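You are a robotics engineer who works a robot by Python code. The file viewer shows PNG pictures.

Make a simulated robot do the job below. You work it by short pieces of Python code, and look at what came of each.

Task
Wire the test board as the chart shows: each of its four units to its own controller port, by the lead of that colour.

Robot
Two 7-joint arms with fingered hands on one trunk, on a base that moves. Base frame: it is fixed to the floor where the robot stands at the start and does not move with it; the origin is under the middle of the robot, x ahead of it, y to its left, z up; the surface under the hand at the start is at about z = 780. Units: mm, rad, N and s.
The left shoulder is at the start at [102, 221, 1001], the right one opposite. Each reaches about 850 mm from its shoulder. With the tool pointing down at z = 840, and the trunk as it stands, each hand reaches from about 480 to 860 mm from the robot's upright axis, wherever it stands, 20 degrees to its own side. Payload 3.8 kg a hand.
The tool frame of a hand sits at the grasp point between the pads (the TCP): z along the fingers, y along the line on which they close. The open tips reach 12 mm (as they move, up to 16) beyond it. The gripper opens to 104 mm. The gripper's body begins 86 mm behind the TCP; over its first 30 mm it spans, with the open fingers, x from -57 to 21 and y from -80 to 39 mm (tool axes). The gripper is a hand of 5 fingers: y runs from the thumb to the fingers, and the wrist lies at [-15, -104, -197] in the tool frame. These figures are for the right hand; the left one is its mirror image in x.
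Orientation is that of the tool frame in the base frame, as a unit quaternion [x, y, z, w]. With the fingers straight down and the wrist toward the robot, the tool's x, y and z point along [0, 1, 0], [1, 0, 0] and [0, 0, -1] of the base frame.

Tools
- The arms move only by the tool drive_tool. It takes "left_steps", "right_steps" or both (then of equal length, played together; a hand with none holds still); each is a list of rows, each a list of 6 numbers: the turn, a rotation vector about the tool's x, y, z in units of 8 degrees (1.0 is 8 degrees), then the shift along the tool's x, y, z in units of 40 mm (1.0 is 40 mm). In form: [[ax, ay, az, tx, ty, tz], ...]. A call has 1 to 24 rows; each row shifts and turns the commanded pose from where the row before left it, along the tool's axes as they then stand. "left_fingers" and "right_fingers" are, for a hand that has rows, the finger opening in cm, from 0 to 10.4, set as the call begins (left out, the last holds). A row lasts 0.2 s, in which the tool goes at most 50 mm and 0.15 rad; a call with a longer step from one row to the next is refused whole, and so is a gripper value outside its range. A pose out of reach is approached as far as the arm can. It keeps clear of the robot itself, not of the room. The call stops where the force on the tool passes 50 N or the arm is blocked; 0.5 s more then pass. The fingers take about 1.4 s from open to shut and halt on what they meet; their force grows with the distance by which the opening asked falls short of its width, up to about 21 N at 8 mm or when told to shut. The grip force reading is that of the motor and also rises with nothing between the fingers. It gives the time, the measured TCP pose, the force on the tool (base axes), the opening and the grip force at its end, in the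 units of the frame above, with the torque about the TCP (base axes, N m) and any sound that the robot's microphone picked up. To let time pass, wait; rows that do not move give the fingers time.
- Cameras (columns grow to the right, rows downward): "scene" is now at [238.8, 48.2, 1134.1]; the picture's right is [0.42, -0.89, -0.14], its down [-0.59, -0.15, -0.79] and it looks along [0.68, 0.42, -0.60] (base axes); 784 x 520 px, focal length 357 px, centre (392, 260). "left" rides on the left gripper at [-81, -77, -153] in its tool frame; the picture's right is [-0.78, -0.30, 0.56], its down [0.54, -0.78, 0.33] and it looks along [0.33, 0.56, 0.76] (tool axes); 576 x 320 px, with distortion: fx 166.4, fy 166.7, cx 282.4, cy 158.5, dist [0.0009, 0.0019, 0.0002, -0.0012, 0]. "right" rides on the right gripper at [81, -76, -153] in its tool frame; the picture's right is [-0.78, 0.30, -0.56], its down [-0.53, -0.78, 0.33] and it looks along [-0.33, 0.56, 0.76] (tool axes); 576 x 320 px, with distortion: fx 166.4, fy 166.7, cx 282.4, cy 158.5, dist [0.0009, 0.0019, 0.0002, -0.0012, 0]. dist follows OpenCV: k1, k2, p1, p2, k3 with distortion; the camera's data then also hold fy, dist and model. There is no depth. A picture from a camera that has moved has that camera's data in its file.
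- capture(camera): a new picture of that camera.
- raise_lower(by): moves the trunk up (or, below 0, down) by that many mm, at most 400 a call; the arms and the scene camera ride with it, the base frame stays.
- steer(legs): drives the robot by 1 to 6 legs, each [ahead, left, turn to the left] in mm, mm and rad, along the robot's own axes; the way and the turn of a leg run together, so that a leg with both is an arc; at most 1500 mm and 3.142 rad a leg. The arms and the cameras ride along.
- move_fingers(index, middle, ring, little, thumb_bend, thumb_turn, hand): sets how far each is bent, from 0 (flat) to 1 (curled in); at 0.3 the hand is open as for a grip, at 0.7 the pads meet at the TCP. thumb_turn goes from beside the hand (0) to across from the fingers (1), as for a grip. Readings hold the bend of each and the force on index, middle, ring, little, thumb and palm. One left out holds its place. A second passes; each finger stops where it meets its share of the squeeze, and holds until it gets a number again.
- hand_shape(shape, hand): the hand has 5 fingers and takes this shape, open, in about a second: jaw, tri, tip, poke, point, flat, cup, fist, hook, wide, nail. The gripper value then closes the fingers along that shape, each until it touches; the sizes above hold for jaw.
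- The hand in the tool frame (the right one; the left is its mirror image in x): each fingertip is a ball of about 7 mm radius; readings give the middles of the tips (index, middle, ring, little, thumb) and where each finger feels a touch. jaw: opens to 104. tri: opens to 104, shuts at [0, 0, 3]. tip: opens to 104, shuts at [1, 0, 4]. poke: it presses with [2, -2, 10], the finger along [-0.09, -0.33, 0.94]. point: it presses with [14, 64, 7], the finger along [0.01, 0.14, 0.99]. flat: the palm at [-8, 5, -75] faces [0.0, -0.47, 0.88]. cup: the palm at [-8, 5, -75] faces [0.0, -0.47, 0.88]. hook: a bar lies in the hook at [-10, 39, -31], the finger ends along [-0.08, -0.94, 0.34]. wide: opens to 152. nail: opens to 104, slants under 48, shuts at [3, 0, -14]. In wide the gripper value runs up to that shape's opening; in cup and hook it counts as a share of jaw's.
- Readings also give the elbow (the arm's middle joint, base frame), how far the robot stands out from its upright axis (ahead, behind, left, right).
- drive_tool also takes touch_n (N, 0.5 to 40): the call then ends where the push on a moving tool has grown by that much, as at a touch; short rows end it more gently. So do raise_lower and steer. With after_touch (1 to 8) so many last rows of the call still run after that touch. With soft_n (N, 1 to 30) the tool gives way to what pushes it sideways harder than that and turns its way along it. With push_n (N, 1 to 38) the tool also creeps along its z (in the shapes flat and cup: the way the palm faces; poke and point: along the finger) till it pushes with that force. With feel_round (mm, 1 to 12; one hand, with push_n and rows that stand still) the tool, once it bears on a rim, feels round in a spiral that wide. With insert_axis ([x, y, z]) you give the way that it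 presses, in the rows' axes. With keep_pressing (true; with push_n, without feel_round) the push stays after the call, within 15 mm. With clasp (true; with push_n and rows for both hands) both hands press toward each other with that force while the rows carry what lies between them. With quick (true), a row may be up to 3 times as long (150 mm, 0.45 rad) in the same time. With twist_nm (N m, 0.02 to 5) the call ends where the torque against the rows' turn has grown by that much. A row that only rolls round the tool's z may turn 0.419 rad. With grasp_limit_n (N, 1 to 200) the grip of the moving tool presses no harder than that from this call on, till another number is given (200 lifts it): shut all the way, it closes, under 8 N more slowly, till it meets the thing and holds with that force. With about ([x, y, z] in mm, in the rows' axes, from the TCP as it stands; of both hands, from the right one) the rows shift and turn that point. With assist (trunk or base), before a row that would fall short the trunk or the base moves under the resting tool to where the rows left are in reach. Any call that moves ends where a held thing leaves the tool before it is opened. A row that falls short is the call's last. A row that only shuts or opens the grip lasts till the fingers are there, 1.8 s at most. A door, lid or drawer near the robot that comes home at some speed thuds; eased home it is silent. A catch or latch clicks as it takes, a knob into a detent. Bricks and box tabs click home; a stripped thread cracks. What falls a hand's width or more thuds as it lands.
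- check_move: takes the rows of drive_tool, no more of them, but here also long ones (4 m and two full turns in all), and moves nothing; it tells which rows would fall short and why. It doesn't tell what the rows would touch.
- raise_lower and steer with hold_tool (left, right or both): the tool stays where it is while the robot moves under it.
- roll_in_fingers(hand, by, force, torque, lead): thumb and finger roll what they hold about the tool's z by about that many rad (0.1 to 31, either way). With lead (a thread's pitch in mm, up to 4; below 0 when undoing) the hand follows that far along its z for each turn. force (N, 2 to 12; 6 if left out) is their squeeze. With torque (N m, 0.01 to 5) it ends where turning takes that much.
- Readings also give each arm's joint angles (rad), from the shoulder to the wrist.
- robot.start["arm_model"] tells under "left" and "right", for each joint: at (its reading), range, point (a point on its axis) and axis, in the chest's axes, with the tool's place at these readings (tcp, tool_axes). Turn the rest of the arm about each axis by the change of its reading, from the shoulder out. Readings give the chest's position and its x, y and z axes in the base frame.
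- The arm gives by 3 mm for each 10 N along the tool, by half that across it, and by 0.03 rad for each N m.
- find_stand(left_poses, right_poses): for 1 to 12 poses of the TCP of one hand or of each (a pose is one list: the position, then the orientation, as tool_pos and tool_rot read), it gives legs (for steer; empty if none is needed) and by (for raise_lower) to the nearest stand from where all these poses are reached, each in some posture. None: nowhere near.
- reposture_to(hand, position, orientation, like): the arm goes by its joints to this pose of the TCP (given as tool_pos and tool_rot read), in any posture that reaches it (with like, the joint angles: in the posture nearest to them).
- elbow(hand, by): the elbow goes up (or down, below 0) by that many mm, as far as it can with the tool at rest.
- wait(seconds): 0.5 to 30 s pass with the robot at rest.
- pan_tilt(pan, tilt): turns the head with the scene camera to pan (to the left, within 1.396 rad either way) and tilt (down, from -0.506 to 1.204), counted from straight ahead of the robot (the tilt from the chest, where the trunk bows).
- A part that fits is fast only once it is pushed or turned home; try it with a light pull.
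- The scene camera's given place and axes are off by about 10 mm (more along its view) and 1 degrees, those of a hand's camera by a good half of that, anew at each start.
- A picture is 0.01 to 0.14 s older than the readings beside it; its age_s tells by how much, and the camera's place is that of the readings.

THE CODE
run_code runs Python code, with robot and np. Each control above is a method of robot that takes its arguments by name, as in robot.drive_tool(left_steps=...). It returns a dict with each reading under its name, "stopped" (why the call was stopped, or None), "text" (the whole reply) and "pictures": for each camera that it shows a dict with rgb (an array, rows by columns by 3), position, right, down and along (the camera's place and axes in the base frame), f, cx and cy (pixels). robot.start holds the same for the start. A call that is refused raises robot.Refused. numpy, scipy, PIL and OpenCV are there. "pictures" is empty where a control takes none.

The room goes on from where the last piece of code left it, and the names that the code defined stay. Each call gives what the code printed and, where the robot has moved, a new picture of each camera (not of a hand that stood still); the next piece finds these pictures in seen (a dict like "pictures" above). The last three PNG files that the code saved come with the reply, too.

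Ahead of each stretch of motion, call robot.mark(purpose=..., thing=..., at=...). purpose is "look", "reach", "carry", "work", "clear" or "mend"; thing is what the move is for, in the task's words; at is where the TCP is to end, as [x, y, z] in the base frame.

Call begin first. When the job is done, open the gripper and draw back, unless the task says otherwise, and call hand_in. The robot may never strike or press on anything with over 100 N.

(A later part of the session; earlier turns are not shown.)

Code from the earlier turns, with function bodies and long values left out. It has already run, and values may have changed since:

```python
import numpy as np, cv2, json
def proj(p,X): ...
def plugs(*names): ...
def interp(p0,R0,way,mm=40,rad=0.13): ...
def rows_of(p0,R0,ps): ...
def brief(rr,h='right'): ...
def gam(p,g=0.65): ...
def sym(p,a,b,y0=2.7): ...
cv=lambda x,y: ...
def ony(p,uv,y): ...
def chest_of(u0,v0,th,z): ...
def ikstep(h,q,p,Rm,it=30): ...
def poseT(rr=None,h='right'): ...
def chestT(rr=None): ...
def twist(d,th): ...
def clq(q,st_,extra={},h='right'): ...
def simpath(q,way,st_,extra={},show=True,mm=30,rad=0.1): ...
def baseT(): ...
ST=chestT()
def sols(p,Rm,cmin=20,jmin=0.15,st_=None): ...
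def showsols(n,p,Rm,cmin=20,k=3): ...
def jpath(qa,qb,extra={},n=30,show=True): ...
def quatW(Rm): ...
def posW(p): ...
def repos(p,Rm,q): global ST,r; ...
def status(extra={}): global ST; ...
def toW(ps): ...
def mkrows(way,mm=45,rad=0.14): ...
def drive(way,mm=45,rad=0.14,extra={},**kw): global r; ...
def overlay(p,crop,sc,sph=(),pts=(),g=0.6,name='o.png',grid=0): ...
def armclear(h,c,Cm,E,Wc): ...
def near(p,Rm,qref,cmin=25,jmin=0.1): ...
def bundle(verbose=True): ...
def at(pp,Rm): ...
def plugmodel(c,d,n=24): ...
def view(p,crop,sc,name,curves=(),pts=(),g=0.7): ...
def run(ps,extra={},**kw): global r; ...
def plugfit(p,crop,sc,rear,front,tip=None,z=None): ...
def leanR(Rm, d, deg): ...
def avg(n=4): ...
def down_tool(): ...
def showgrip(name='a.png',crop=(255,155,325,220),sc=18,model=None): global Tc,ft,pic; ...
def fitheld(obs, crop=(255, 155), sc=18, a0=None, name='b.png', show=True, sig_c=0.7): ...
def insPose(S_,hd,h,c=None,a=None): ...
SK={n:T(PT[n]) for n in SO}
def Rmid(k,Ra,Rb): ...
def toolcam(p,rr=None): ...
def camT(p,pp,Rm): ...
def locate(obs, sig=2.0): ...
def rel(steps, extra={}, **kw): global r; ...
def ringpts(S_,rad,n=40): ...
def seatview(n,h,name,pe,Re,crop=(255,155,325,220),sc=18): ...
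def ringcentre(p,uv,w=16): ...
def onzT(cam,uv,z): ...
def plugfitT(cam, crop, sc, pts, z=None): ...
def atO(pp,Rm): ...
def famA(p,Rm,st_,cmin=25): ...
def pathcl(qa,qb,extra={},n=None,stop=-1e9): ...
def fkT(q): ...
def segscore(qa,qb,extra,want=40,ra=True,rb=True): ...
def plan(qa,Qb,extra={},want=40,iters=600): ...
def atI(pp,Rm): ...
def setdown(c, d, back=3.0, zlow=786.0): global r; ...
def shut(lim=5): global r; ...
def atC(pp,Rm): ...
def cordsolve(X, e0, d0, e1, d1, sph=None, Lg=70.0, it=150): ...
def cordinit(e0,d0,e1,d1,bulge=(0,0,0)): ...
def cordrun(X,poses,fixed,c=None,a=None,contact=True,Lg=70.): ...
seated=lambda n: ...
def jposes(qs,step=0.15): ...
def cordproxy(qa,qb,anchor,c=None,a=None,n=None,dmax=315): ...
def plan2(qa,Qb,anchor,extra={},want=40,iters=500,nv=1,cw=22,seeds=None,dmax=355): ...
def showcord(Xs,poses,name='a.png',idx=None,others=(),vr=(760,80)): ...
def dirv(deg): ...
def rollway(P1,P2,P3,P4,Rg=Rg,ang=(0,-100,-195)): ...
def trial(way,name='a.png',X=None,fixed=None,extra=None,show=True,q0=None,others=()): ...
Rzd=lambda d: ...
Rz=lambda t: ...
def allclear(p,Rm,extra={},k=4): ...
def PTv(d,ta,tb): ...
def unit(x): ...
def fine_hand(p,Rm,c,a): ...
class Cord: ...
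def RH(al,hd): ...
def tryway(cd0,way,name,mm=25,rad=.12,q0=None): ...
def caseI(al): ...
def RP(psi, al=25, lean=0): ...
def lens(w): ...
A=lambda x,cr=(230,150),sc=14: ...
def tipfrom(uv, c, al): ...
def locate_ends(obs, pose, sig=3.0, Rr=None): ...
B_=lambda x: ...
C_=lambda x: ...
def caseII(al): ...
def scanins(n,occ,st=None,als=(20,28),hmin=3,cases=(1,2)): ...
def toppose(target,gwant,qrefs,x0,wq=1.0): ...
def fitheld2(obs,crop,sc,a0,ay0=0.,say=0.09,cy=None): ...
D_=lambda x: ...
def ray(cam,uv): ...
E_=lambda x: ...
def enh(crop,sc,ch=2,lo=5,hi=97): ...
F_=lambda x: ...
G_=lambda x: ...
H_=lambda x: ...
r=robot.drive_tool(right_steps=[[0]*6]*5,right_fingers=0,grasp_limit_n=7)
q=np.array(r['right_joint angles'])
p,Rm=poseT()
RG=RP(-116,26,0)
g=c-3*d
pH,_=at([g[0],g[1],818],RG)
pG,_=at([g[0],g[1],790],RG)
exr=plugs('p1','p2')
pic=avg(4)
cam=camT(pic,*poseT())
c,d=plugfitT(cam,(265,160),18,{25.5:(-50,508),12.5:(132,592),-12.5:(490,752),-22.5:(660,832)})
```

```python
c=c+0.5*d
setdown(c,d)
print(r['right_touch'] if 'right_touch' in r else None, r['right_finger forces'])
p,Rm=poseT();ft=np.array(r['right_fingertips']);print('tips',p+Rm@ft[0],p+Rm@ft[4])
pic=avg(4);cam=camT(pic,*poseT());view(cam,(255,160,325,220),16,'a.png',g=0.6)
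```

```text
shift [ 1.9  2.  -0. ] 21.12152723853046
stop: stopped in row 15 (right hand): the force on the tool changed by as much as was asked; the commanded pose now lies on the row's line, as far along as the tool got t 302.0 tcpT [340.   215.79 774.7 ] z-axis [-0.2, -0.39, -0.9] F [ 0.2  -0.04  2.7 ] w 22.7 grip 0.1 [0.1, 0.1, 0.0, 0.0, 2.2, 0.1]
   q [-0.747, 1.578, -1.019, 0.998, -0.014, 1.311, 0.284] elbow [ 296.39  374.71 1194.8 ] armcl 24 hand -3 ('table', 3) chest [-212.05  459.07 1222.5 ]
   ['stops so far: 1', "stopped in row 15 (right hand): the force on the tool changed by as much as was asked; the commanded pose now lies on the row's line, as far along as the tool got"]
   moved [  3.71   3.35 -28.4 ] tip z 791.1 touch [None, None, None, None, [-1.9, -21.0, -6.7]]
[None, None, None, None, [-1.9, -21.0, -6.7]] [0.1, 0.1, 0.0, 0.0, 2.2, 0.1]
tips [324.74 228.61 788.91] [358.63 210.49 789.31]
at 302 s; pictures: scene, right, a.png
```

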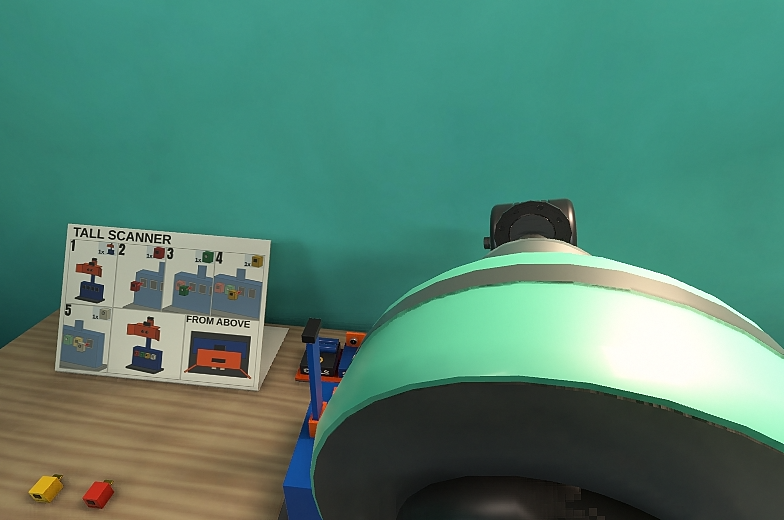

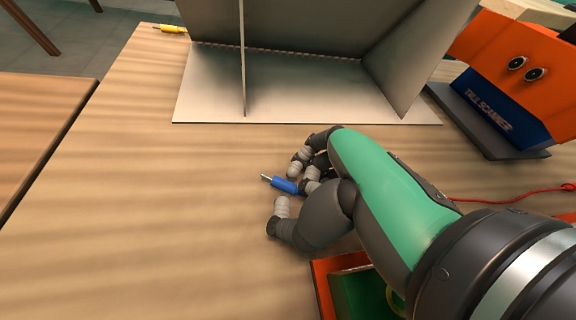

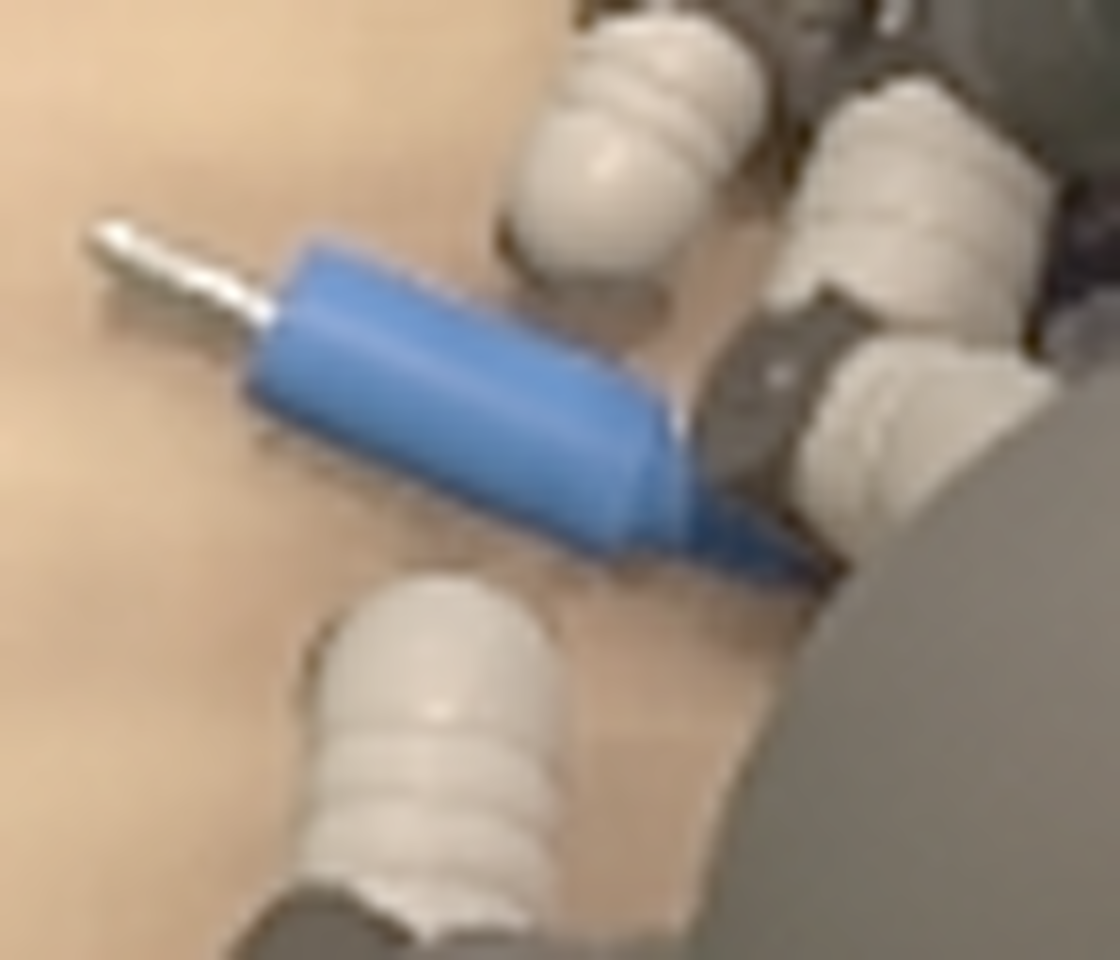

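```python
shut()
print(r['right_touch'])
if r['right_gripper_width']>4:
    robot.mark(purpose='carry',thing='blue lead plug to SERVO',at=posW(insPose(SK['servo'],178,0)[0]))
    rel([(0,0,7)]*4,extra=exr)
showgrip('a.png')
```

```text
stop: None t 304.5 tcpT [339.86 215.1  773.5 ] z-axis [-0.2, -0.39, -0.9] F [-0.49  0.1   2.7 ] w 7.5 grip 5.0 [5.8, 0.0, 0.0, 0.0, 4.4, 0.0]
   q [-0.745, 1.573, -1.018, 0.993, -0.019, 1.312, 0.286] elbow [ 291.49  370.98 1192.8 ] armcl 23 hand -3 ('table', 3) chest [-212.25  459.11 1222.5 ]
   ['stops so far: 1']
[[2.2, 7.2, -11.9], None, None, None, [2.6, -6.9, -14.8]]
stop: None t 305.8 tcpT [339.18 215.23 801.8 ] z-axis [-0.2, -0.39, -0.9] F [ 0.59 -0.11 -0.2 ] w 6.3 grip 2.7 [2.7, 0.0, 0.1, 0.0, 2.7, 0.1]
   q [-0.789, 1.684, -1.096, 1.094, 0.113, 1.309, 0.206] elbow [ 299.82  392.38 1214.5 ] armcl 52 hand 17 ('redR', 3) chest [-211.93  459.15 1222.5 ]
   ['stops so far: 1']
   moved [-0.69  0.13 28.3 ] tip z 818.2 touch [[2.8, 3.6, -12.1], None, None, None, [2.4, -7.5, -12.8]]
tips [  4.5   8.5 -13.5] [  3.1 -12.5 -14.8] dist 21.1 {'right_touch': [[2.8, 3.6, -12.1], None, None, None, [2.4, -7.5, -12.8]]}
at 306 s; pictures: scene, right, a.png
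```

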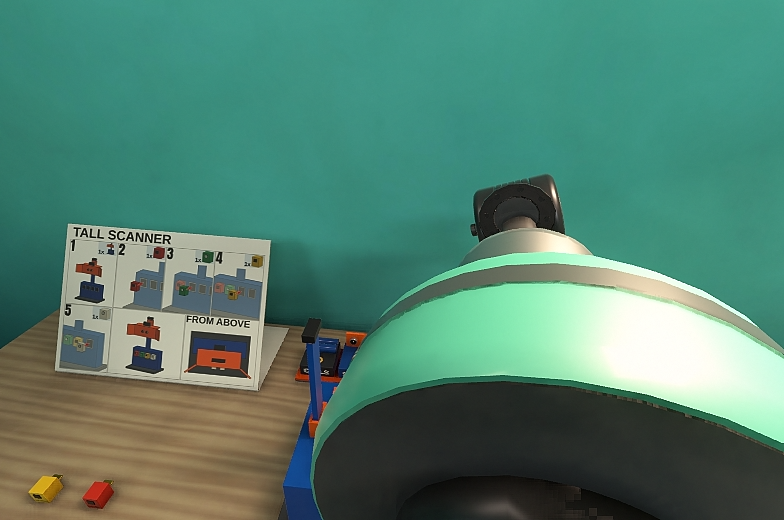

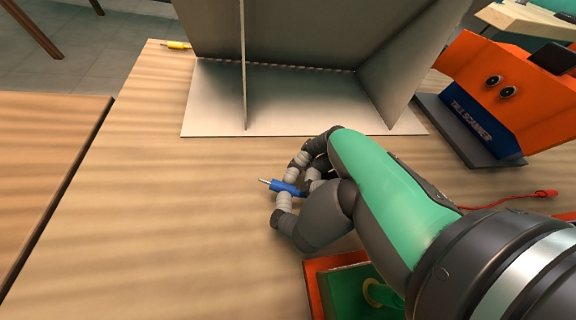

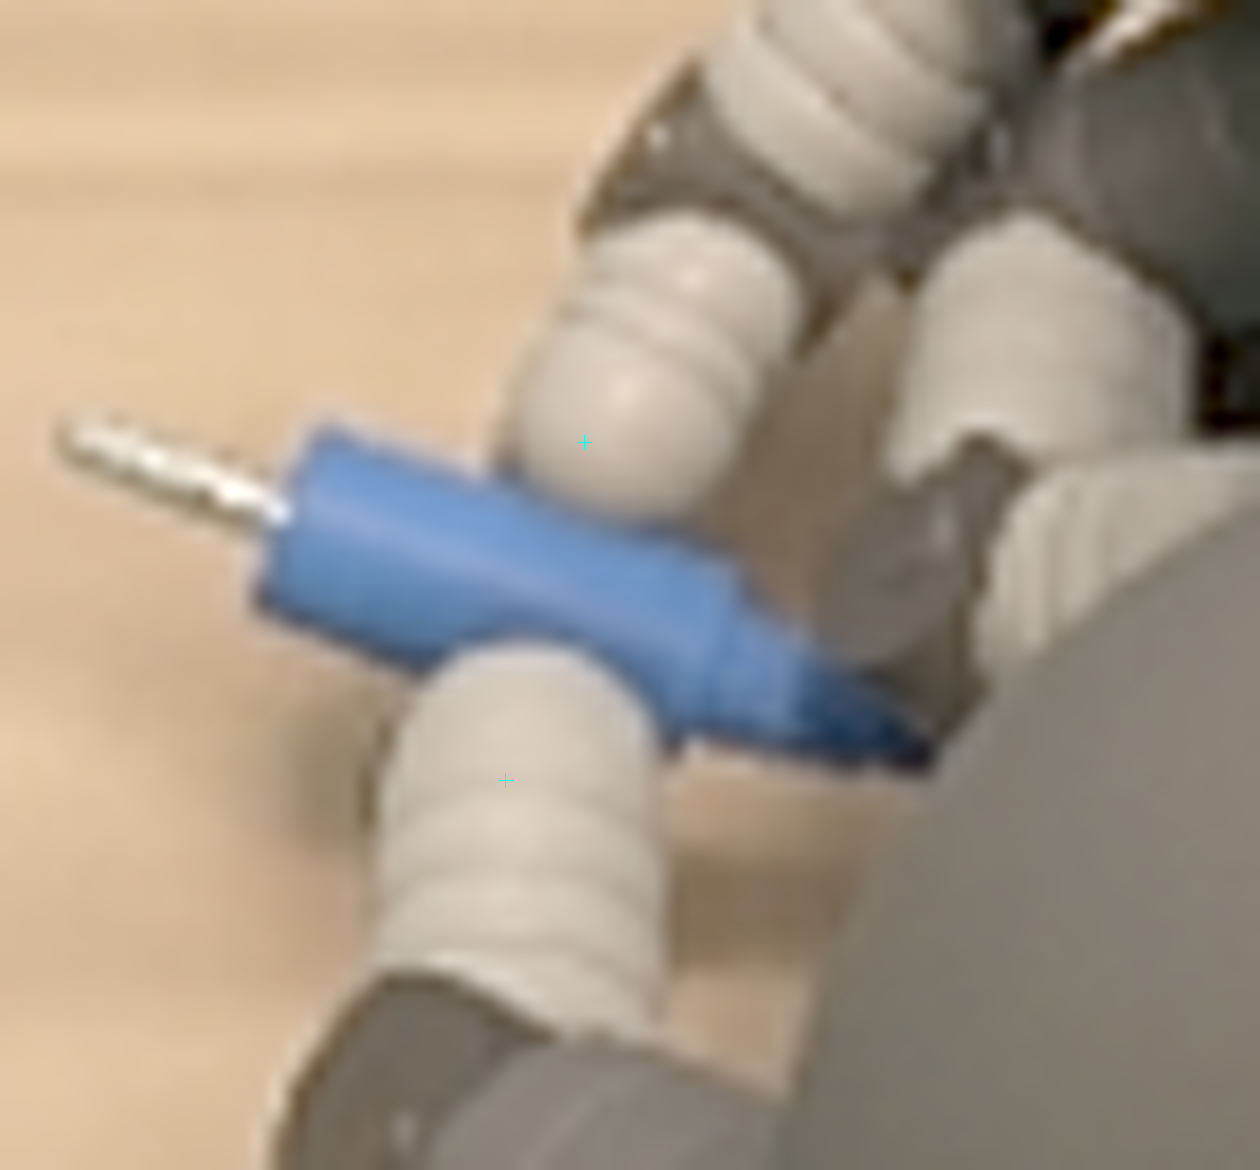

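```python
c_,a_=fitheld2({25.5:(62,432),12.5:(290,515),-12.5:(712,662)},(255,155),18,[0.9,0,0.43],say=0.05)
hc,ha=c_,a_
q=np.array(r['right_joint angles']);p,Rm=poseT()
ex=plugs('camera','p1','p2')
WP=[((350,235,900),-130,24),((385,280,990),-153,12),((440,340,1055),-172,-20),((497,385,1045),-180,-50),((510,385,960),-183,-64),((478,362,905),-185,-64)]
way=[atC(x,RP(ps_,al_,0)) for x,ps_,al_ in WP]+[insPose(SK['servo'],175,32)]
q2=simpath(q,way,ST,ex)
for h in (7,-13): print(allclear(*insPose(SK['servo'],175,h),ex))
simpath(q2,[insPose(SK['servo'],175,-13)],ST,ex)
print(len(interp(p,Rm,way,42,0.14)))
```

```text
centre [  5.85  -1.57 -11.83] axis [0.913, -0.033, 0.408] alpha 24.1 tip [29.12 -2.41 -1.44] cost 3.5
   -> [349.14 236.41 886.81] q [-0.81, 1.89, -1.37, 1.22, 0.51, 1.52, 0.13] elbow [ 303.32  430.85 1255.44] arm 62 (end 62) hand 18 ('pl_camera', 14) err 0.0
   -> [387.19 282.88 977.21] q [-0.71, 2.04, -1.7, 1.31, 0.96, 1.79, 0.2] elbow [ 295.52  451.65 1296.95] arm 61 (end 68) hand 54 ('pl_camera', 11) err 0.0
   -> [ 449.23  342.88 1045.88] q [-0.56, 2.34, -1.86, 1.71, 1.43, 1.66, 0.1] elbow [ 259.43  491.21 1371.74] arm 77 (end 141) hand 77 ('wall', 20) err 0.0
   -> [ 509.82  386.57 1041.87] q [-0.47, 2.44, -1.7, 1.97, 1.91, 1.41, -0.35] elbow [ 241.24  494.94 1396.98] arm 150 (end 163) hand 88 ('wall', 8) err 0.0
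   -> [523.26 385.87 960.07] q [-0.39, 2.16, -1.55, 1.93, 2.21, 1.43, -0.82] elbow [ 279.06  445.59 1342.41] arm 93 (end 93) hand 85 ('wall', 0) err 0.0
   -> [491.29 362.41 905.07] q [-0.38, 1.98, -1.55, 1.91, 2.25, 1.51, -0.95] elbow [ 293.62  419.51 1299.49] arm 64 (end 64) hand 44 ('fcam', 3) err 0.0
   -> [445.89 351.12 878.67] q [-0.38, 1.85, -1.57, 1.95, 2.26, 1.67, -1.06] elbow [ 298.63  400.34 1265.82] arm 29 (end 29) hand 29 ('pl_camera', 3) err 0.0
[(26.3, 'fservo', 0), (26.7, 'board', 3), (29.4, 'pl_camera', 3), (31.9, 'cbase', 17)]
[(6.7, 'board', 3), (12.0, 'cbase', 17), (14.9, 'table', 17), (26.1, 'fservo', 0)]
   -> [445.89 351.12 833.67] q [-0.36, 1.71, -1.54, 1.82, 2.27, 1.63, -1.11] elbow [ 298.85  382.79 1228.37] arm 33 (end 34) hand 7 ('board', 3) err 0.0
22
at 306 s; pictures: none, as the robot has not moved
```

```python
run(interp(p,Rm,way[:5],42,0.14),extra=ex,right_fingers=0,grasp_limit_n=13)
showgrip('b.png')
cam=camT(pic,*poseT());view(cam,(0,0,576,320),2,'a.png',g=0.7)
```

```text
stop: None t 310.3 tcpT [523.43 386.65 957.6 ] z-axis [0.9, -0.04, -0.44] F [ 0.28 -0.67 -0.9 ] w 5.0 grip 5.7 [4.9, 0.0, 0.0, 0.1, 4.9, 0.0]
   q [-0.374, 2.147, -1.562, 1.927, 2.199, 1.428, -0.834] elbow [ 279.5   441.96 1340.8 ] armcl 94 hand 85 ('wall', 0) chest [-210.6   458.69 1224.5 ]
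   ['stops so far: 1']
   pinch [508.92 386.57 962.12] err [ 0.17  0.78 -2.47] rot 0.003
tips [  3.8   7.8 -13.2] [  4.4 -12.5 -14.7] dist 20.4 {'right_touch': [[3.2, 4.5, -11.9], None, None, None, [2.9, -6.8, -12.3]]}
at 310 s; pictures: scene, right, b.png, a.png
```

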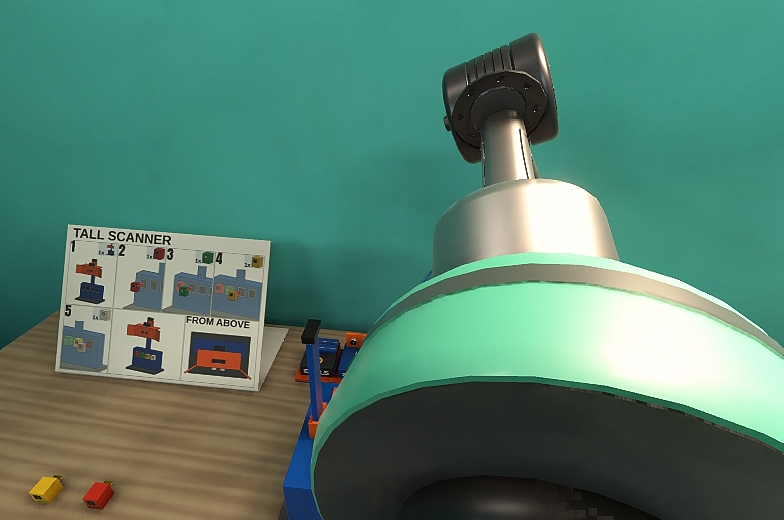

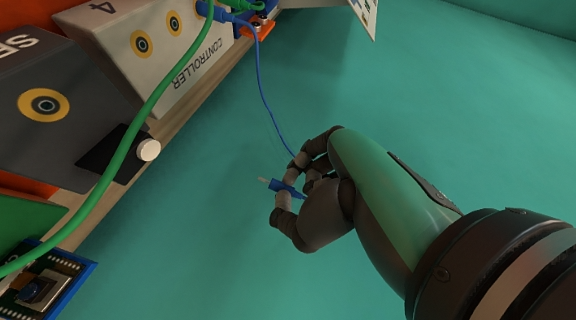

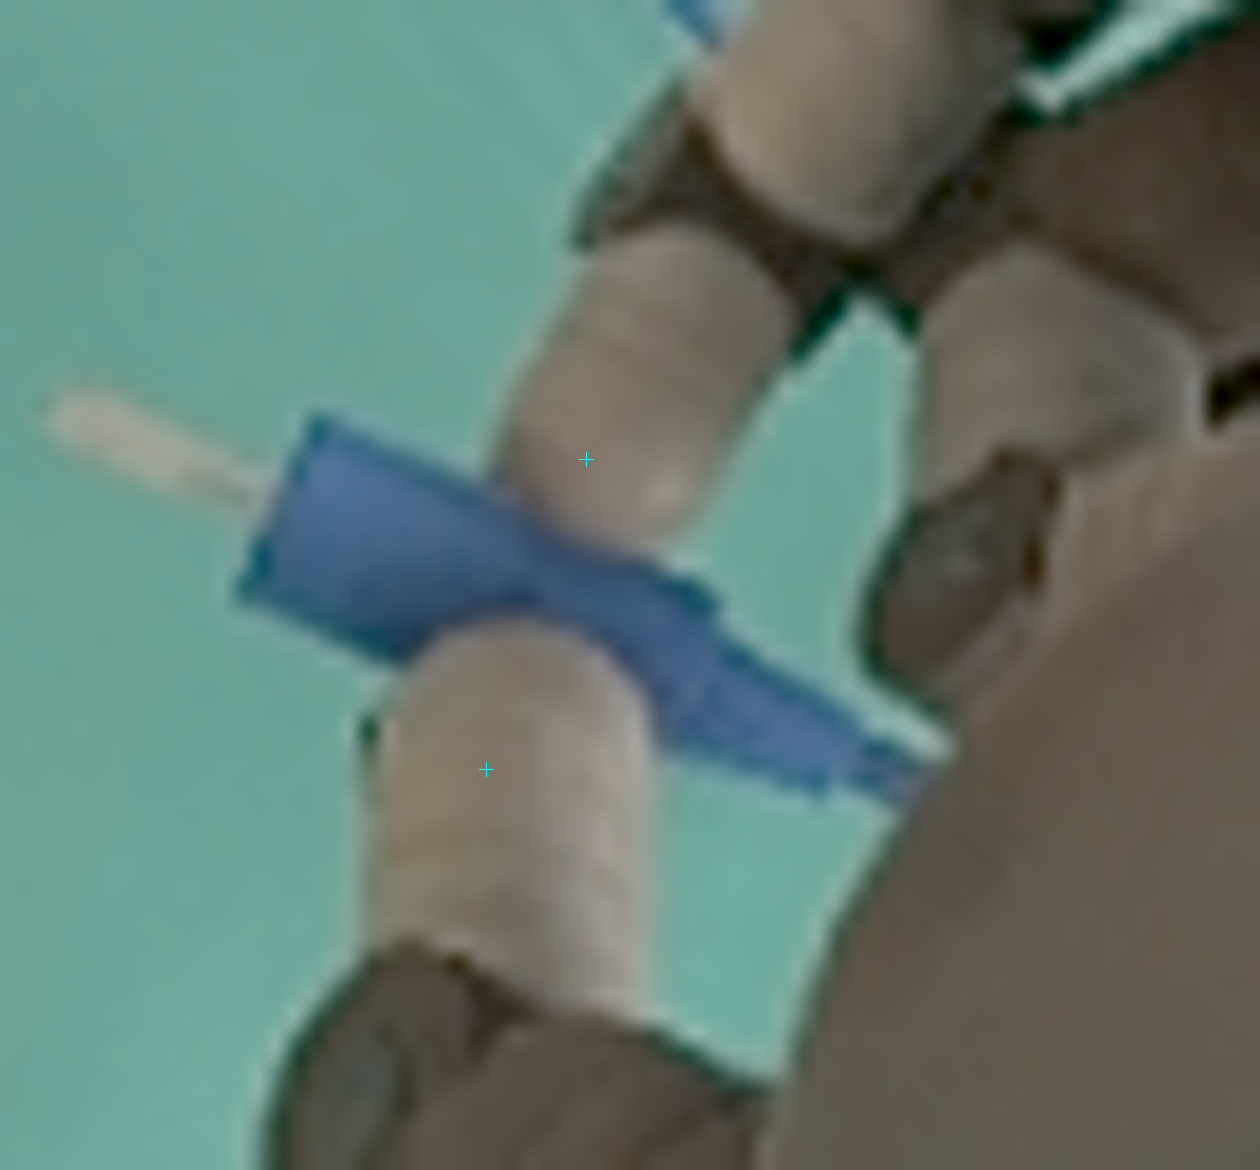

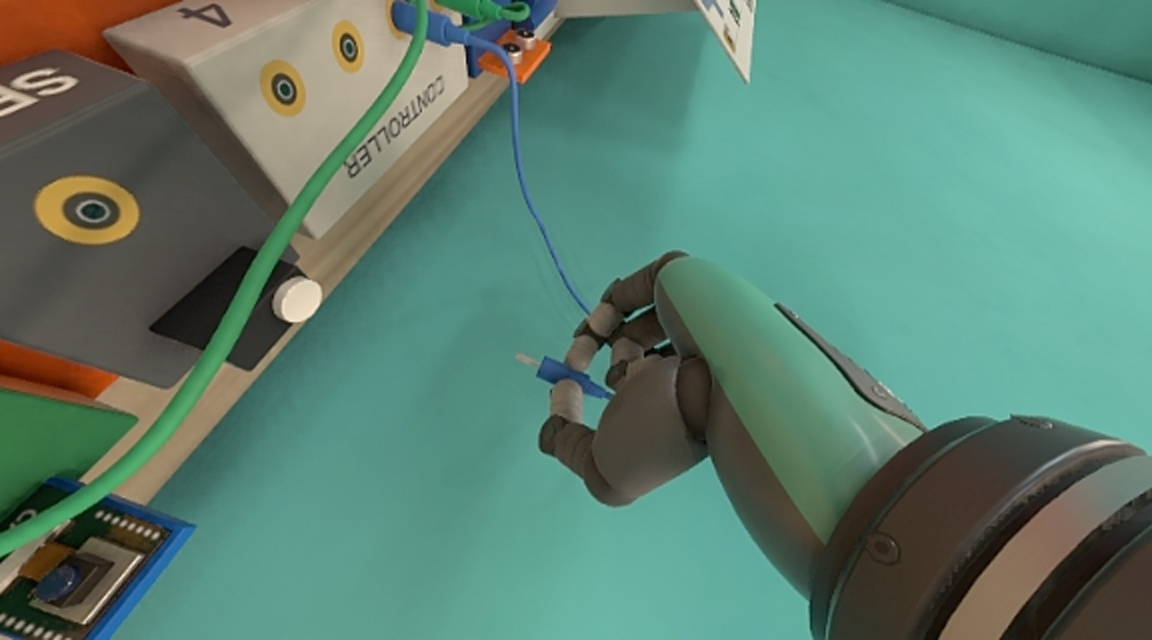

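```python
cam_prev=cam
c_,a_=fitheld2({25.5:(50,405),12.5:(275,503),-12.5:(688,670),-22.5:(842,755)},(255,155),18,[0.9,0,0.43],say=0.05)
hc,ha=c_,a_
p,Rm=poseT();q=np.array(r['right_joint angles'])
way=[insPose(SK['servo']+[28,8,0],175,88),insPose(SK['servo']+[2,0,0],175,66),insPose(SK['servo'],175,32)]
simpath(q,way,ST,ex)
run(interp(p,Rm,way,25,0.1),extra=ex)
showgrip('b.png',(215,130,325,220),11)
cam=camT(pic,*poseT());view(cam,(0,0,576,320),2,'a.png',g=0.7)
```

```text
centre [  6.67  -1.91 -11.17] axis [0.929, 0.019, 0.371] alpha 21.8 tip [30.35 -1.43 -1.72] cost 7.0
   -> [473.57 359.85 936.12] q [-0.37, 2.04, -1.61, 2.02, 2.25, 1.61, -1.03] elbow [ 290.53  424.2  1316.93] arm 35 (end 35) hand 36 ('chart', 20) err 0.0
   -> [447.57 351.85 914.12] q [-0.37, 1.95, -1.61, 2.03, 2.25, 1.68, -1.1] elbow [ 295.95  412.23 1295.04] arm 20 (end 20) hand 21 ('chart', 20) err 0.0
   -> [445.57 351.85 880.12] q [-0.36, 1.84, -1.58, 1.95, 2.26, 1.66, -1.15] elbow [ 299.75  398.01 1267.15] arm 25 (end 28) hand 28 ('chart', 20) err 0.0
stop: None t 312.8 tcpT [444.81 351.6  881.7 ] z-axis [0.93, -0.08, -0.37] F [-0.04  0.31 -0.1 ] w 5.0 grip 6.4 [4.7, 0.0, 0.1, 0.0, 4.7, 0.0]
   q [-0.346, 1.848, -1.599, 1.955, 2.257, 1.66, -1.143] elbow [ 297.11  399.94 1269.4 ] armcl 28 hand 28 ('pl_camera', 3) chest [-210.87  458.85 1224.5 ]
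   ['stops so far: 1']
   pinch [430.   352.07 885.09] err [-0.77 -0.25  1.58] rot 0.005
tips [  3.8   7.8 -13.2] [  4.4 -12.5 -14.7] dist 20.4 {'right_touch': [[3.3, 4.0, -12.1], None, None, None, [2.7, -7.3, -13.2]]}
at 313 s; pictures: scene, right, b.png, a.png
```

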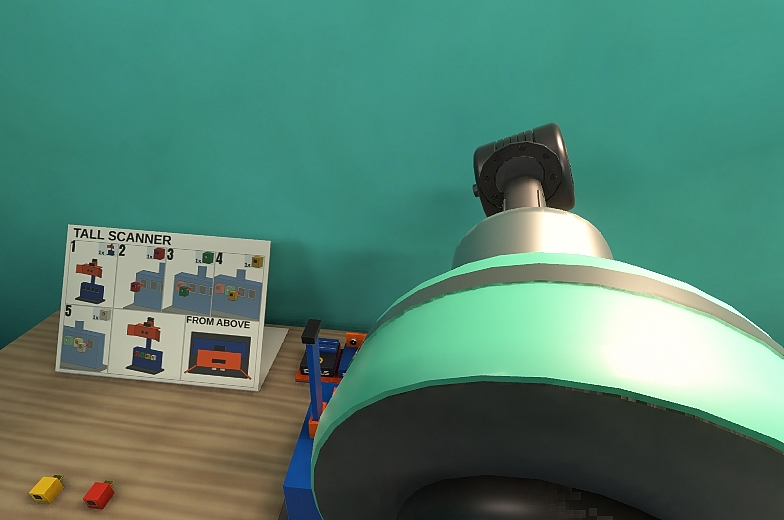

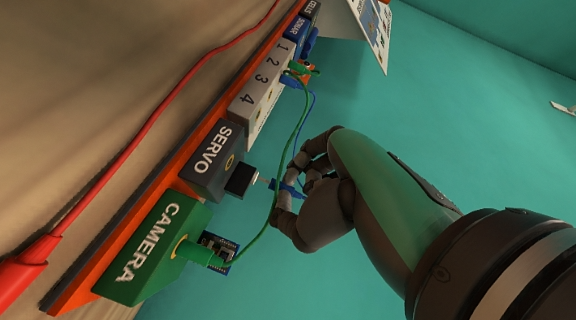

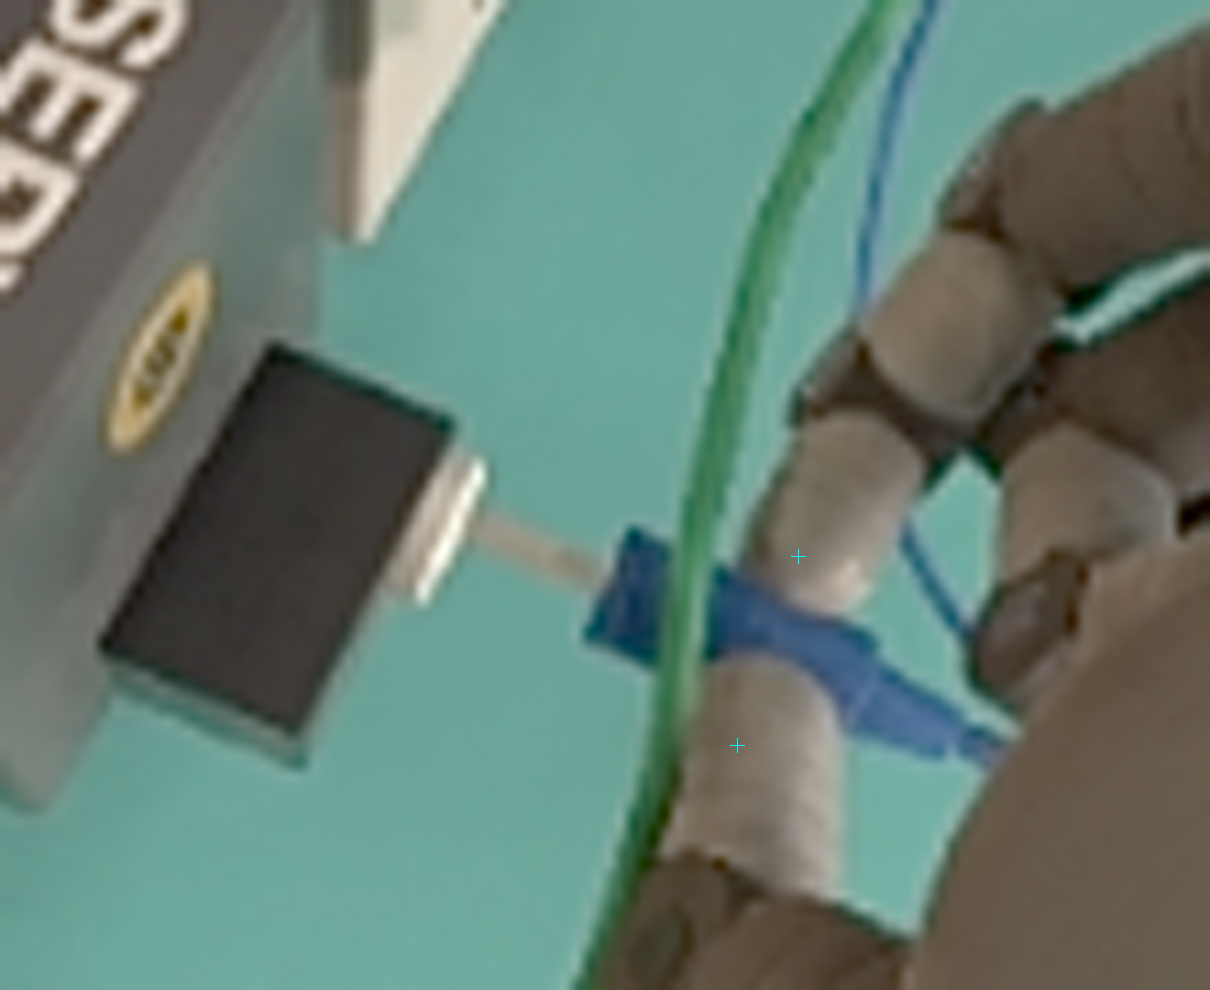

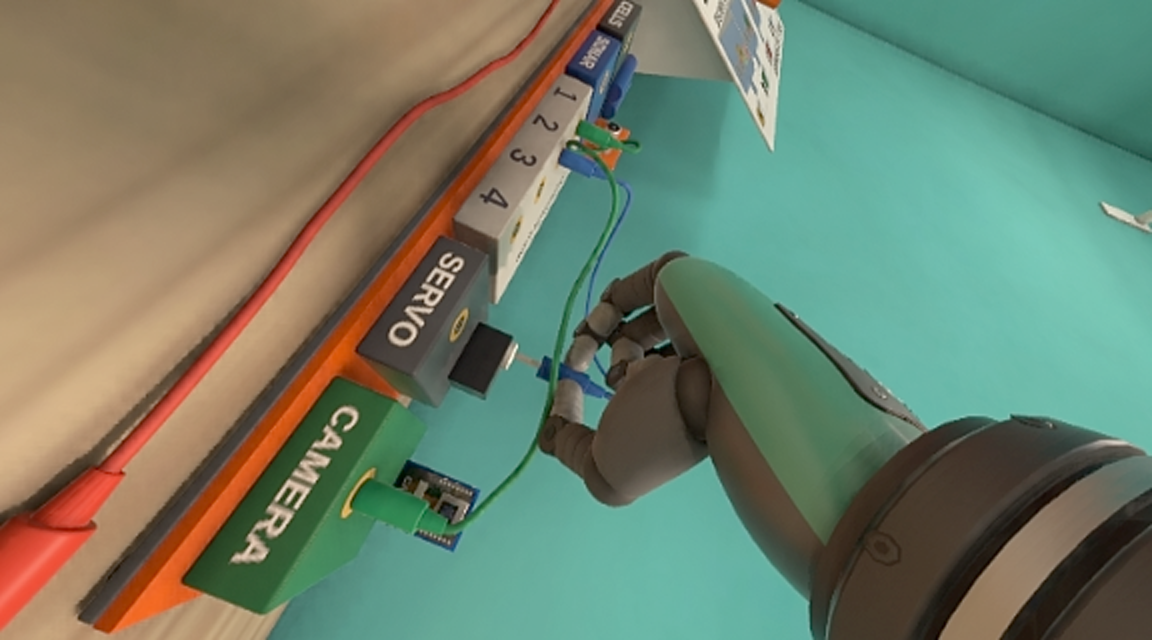

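```python
view(cam,(218,148,274,192),20,'a.png',g=0.6)
view(cam,(245,80,285,130),20,'b.png',g=0.6)
print(proj(cam,SK['servo']),proj(cam,SK['p4']),proj(cam,SK['p3']),cam['position'])
```

```text
[227.52 164.12] [256.64 115.7 ] [268.76  95.64] [270.57 294.09 863.91]
at 313 s; pictures: a.png, b.png
```

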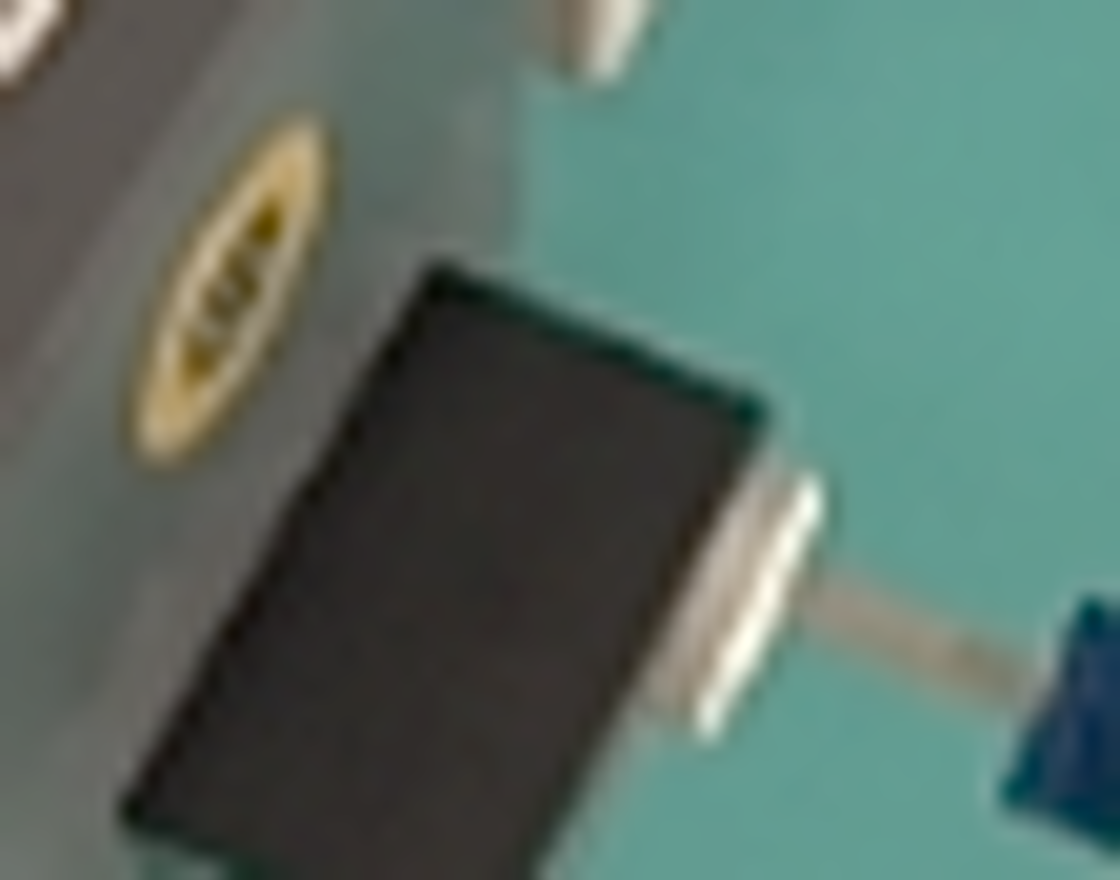

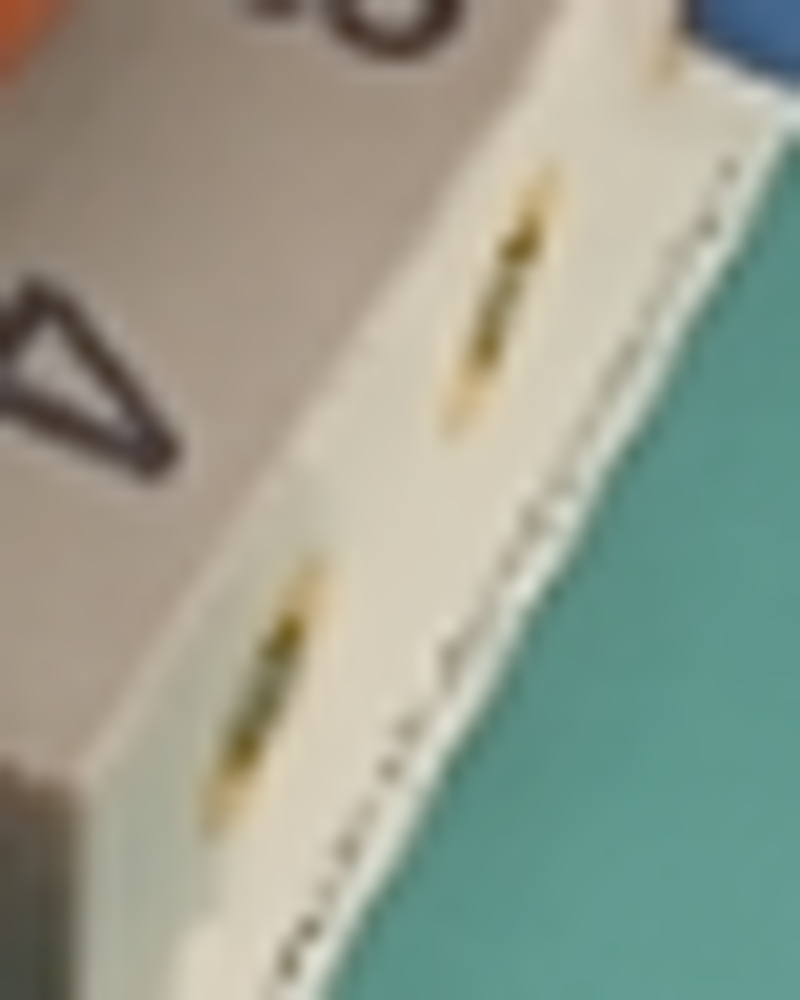

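```python
view(cam,(160,225,230,275),14,'a.png',g=0.6,pts=[SK['camera']])
obs={'servo':A((232,293),(218,148),20),'p4':A((267,692),(245,80),20),'p3':A((502,298),(245,80),20)}
pT,RT=locate(obs,sig=3)
c_,a_=fitheld2({25.5:(470,523),12.5:(610,583),-12.5:(862,690),-22.5:(955,738)},(215,130),11,[0.9,0,0.43],say=0.05)
for al in (20,23,26):
    t=tipfrom(A((800,595),(218,148),20),c_,al);print(al,t,pT+RT@t-SK['servo'],'centre',pT+RT@c_-SK['servo'])
print('axis in table',RT@a_)
```

```text
shift [ 0.23 -2.21 -1.09 -0.13 -0.05  0.31] res [-0.01 -0.   -0.1   0.11  0.09 -0.09]
centre [  6.8   -2.35 -11.77] axis [0.934, 0.017, 0.356] alpha 20.9 tip [30.62 -1.91 -2.69] cost 6.5
20 [31.14 -2.28 -2.96] [-1.95 -3.28 32.69] centre [-1.17 -2.84 58.57]
23 [30.79 -1.79 -1.9 ] [-0.8  -2.89 32.62] centre [-1.17 -2.84 58.57]
26 [30.44 -1.3  -0.85] [ 0.34 -2.49 32.55] centre [-1.17 -2.84 58.57]
axis in table [-0.01 -0.   -1.  ]
at 313 s; pictures: a.png
```

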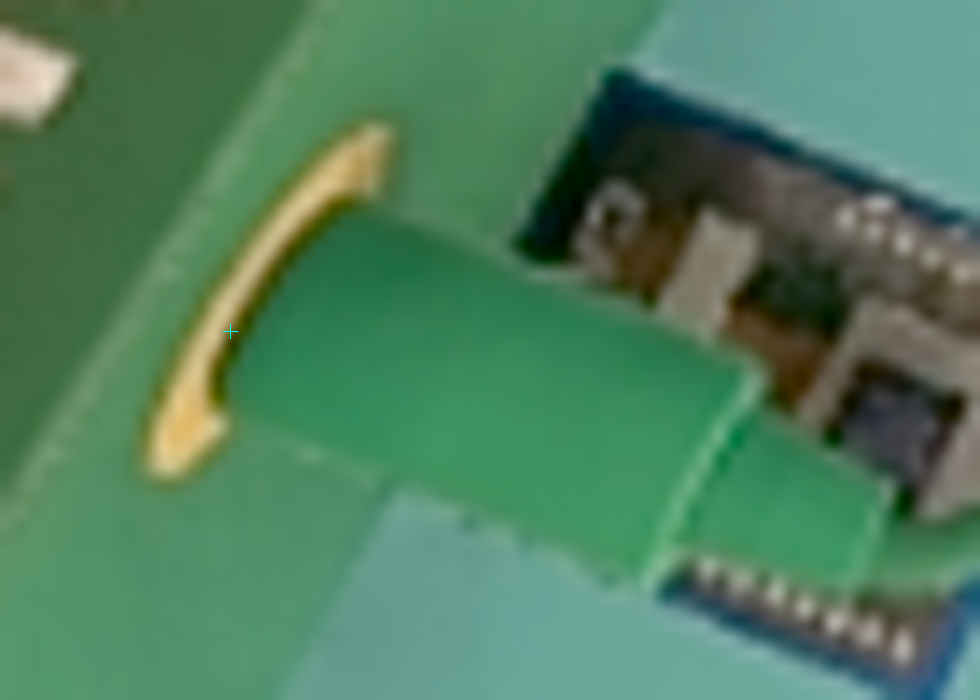

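```python
obs['camera']=A((272,299),(160,225),14)
pT,RT=locate(obs,sig=3)
t=tipfrom(A((800,595),(218,148),20),c_,22.5);e=pT+RT@t-SK['servo'];print(e)
hc,ha=c_,unit(t-c_)
rel([(-e[0]/2,-e[1]/2,-7),(-e[0]/2,-e[1]/2,-7),(0,0,-6),(0,0,7+20-e[2])],extra=ex)
showgrip('b.png',(230,150,310,215),14)
cam=camT(pic,*poseT());view(cam,(235,155,285,195),22,'a.png',g=0.6);view(cam,(150,40,350,300),4,'c.png',g=0.6)
```

```text
shift [ 0.36 -2.15 -1.16  0.33 -0.06  0.4 ] res [ 0.01  0.05 -0.09  0.11  0.09 -0.11 -0.02 -0.03]
[-0.86 -2.87 32.56]
stop: None t 314.0 tcpT [444.48 353.6  856.1 ] z-axis [0.93, -0.08, -0.37] F [ 0.2  -0.04  0.7 ] w 5.0 grip 5.8 [4.7, 0.0, 0.0, 0.0, 4.8, 0.1]
   q [-0.33, 1.77, -1.573, 1.887, 2.265, 1.637, -1.176] elbow [ 298.8   388.71 1247.1 ] armcl 33 hand 27 ('fservo', 0) chest [-210.99  458.77 1224.5 ]
   ['stops so far: 1']
   moved [ -0.33   2.   -25.6 ] tip z 828.2 touch [[2.7, 4.2, -11.8], None, None, None, [3.2, -6.7, -13.0]]
tips [  3.8   7.8 -13.2] [  4.4 -12.5 -14.7] dist 20.4 {'right_touch': [[2.7, 4.2, -11.8], None, None, None, [3.2, -6.7, -13.0]]}
at 314 s; pictures: scene, right, b.png, a.png, c.png
```

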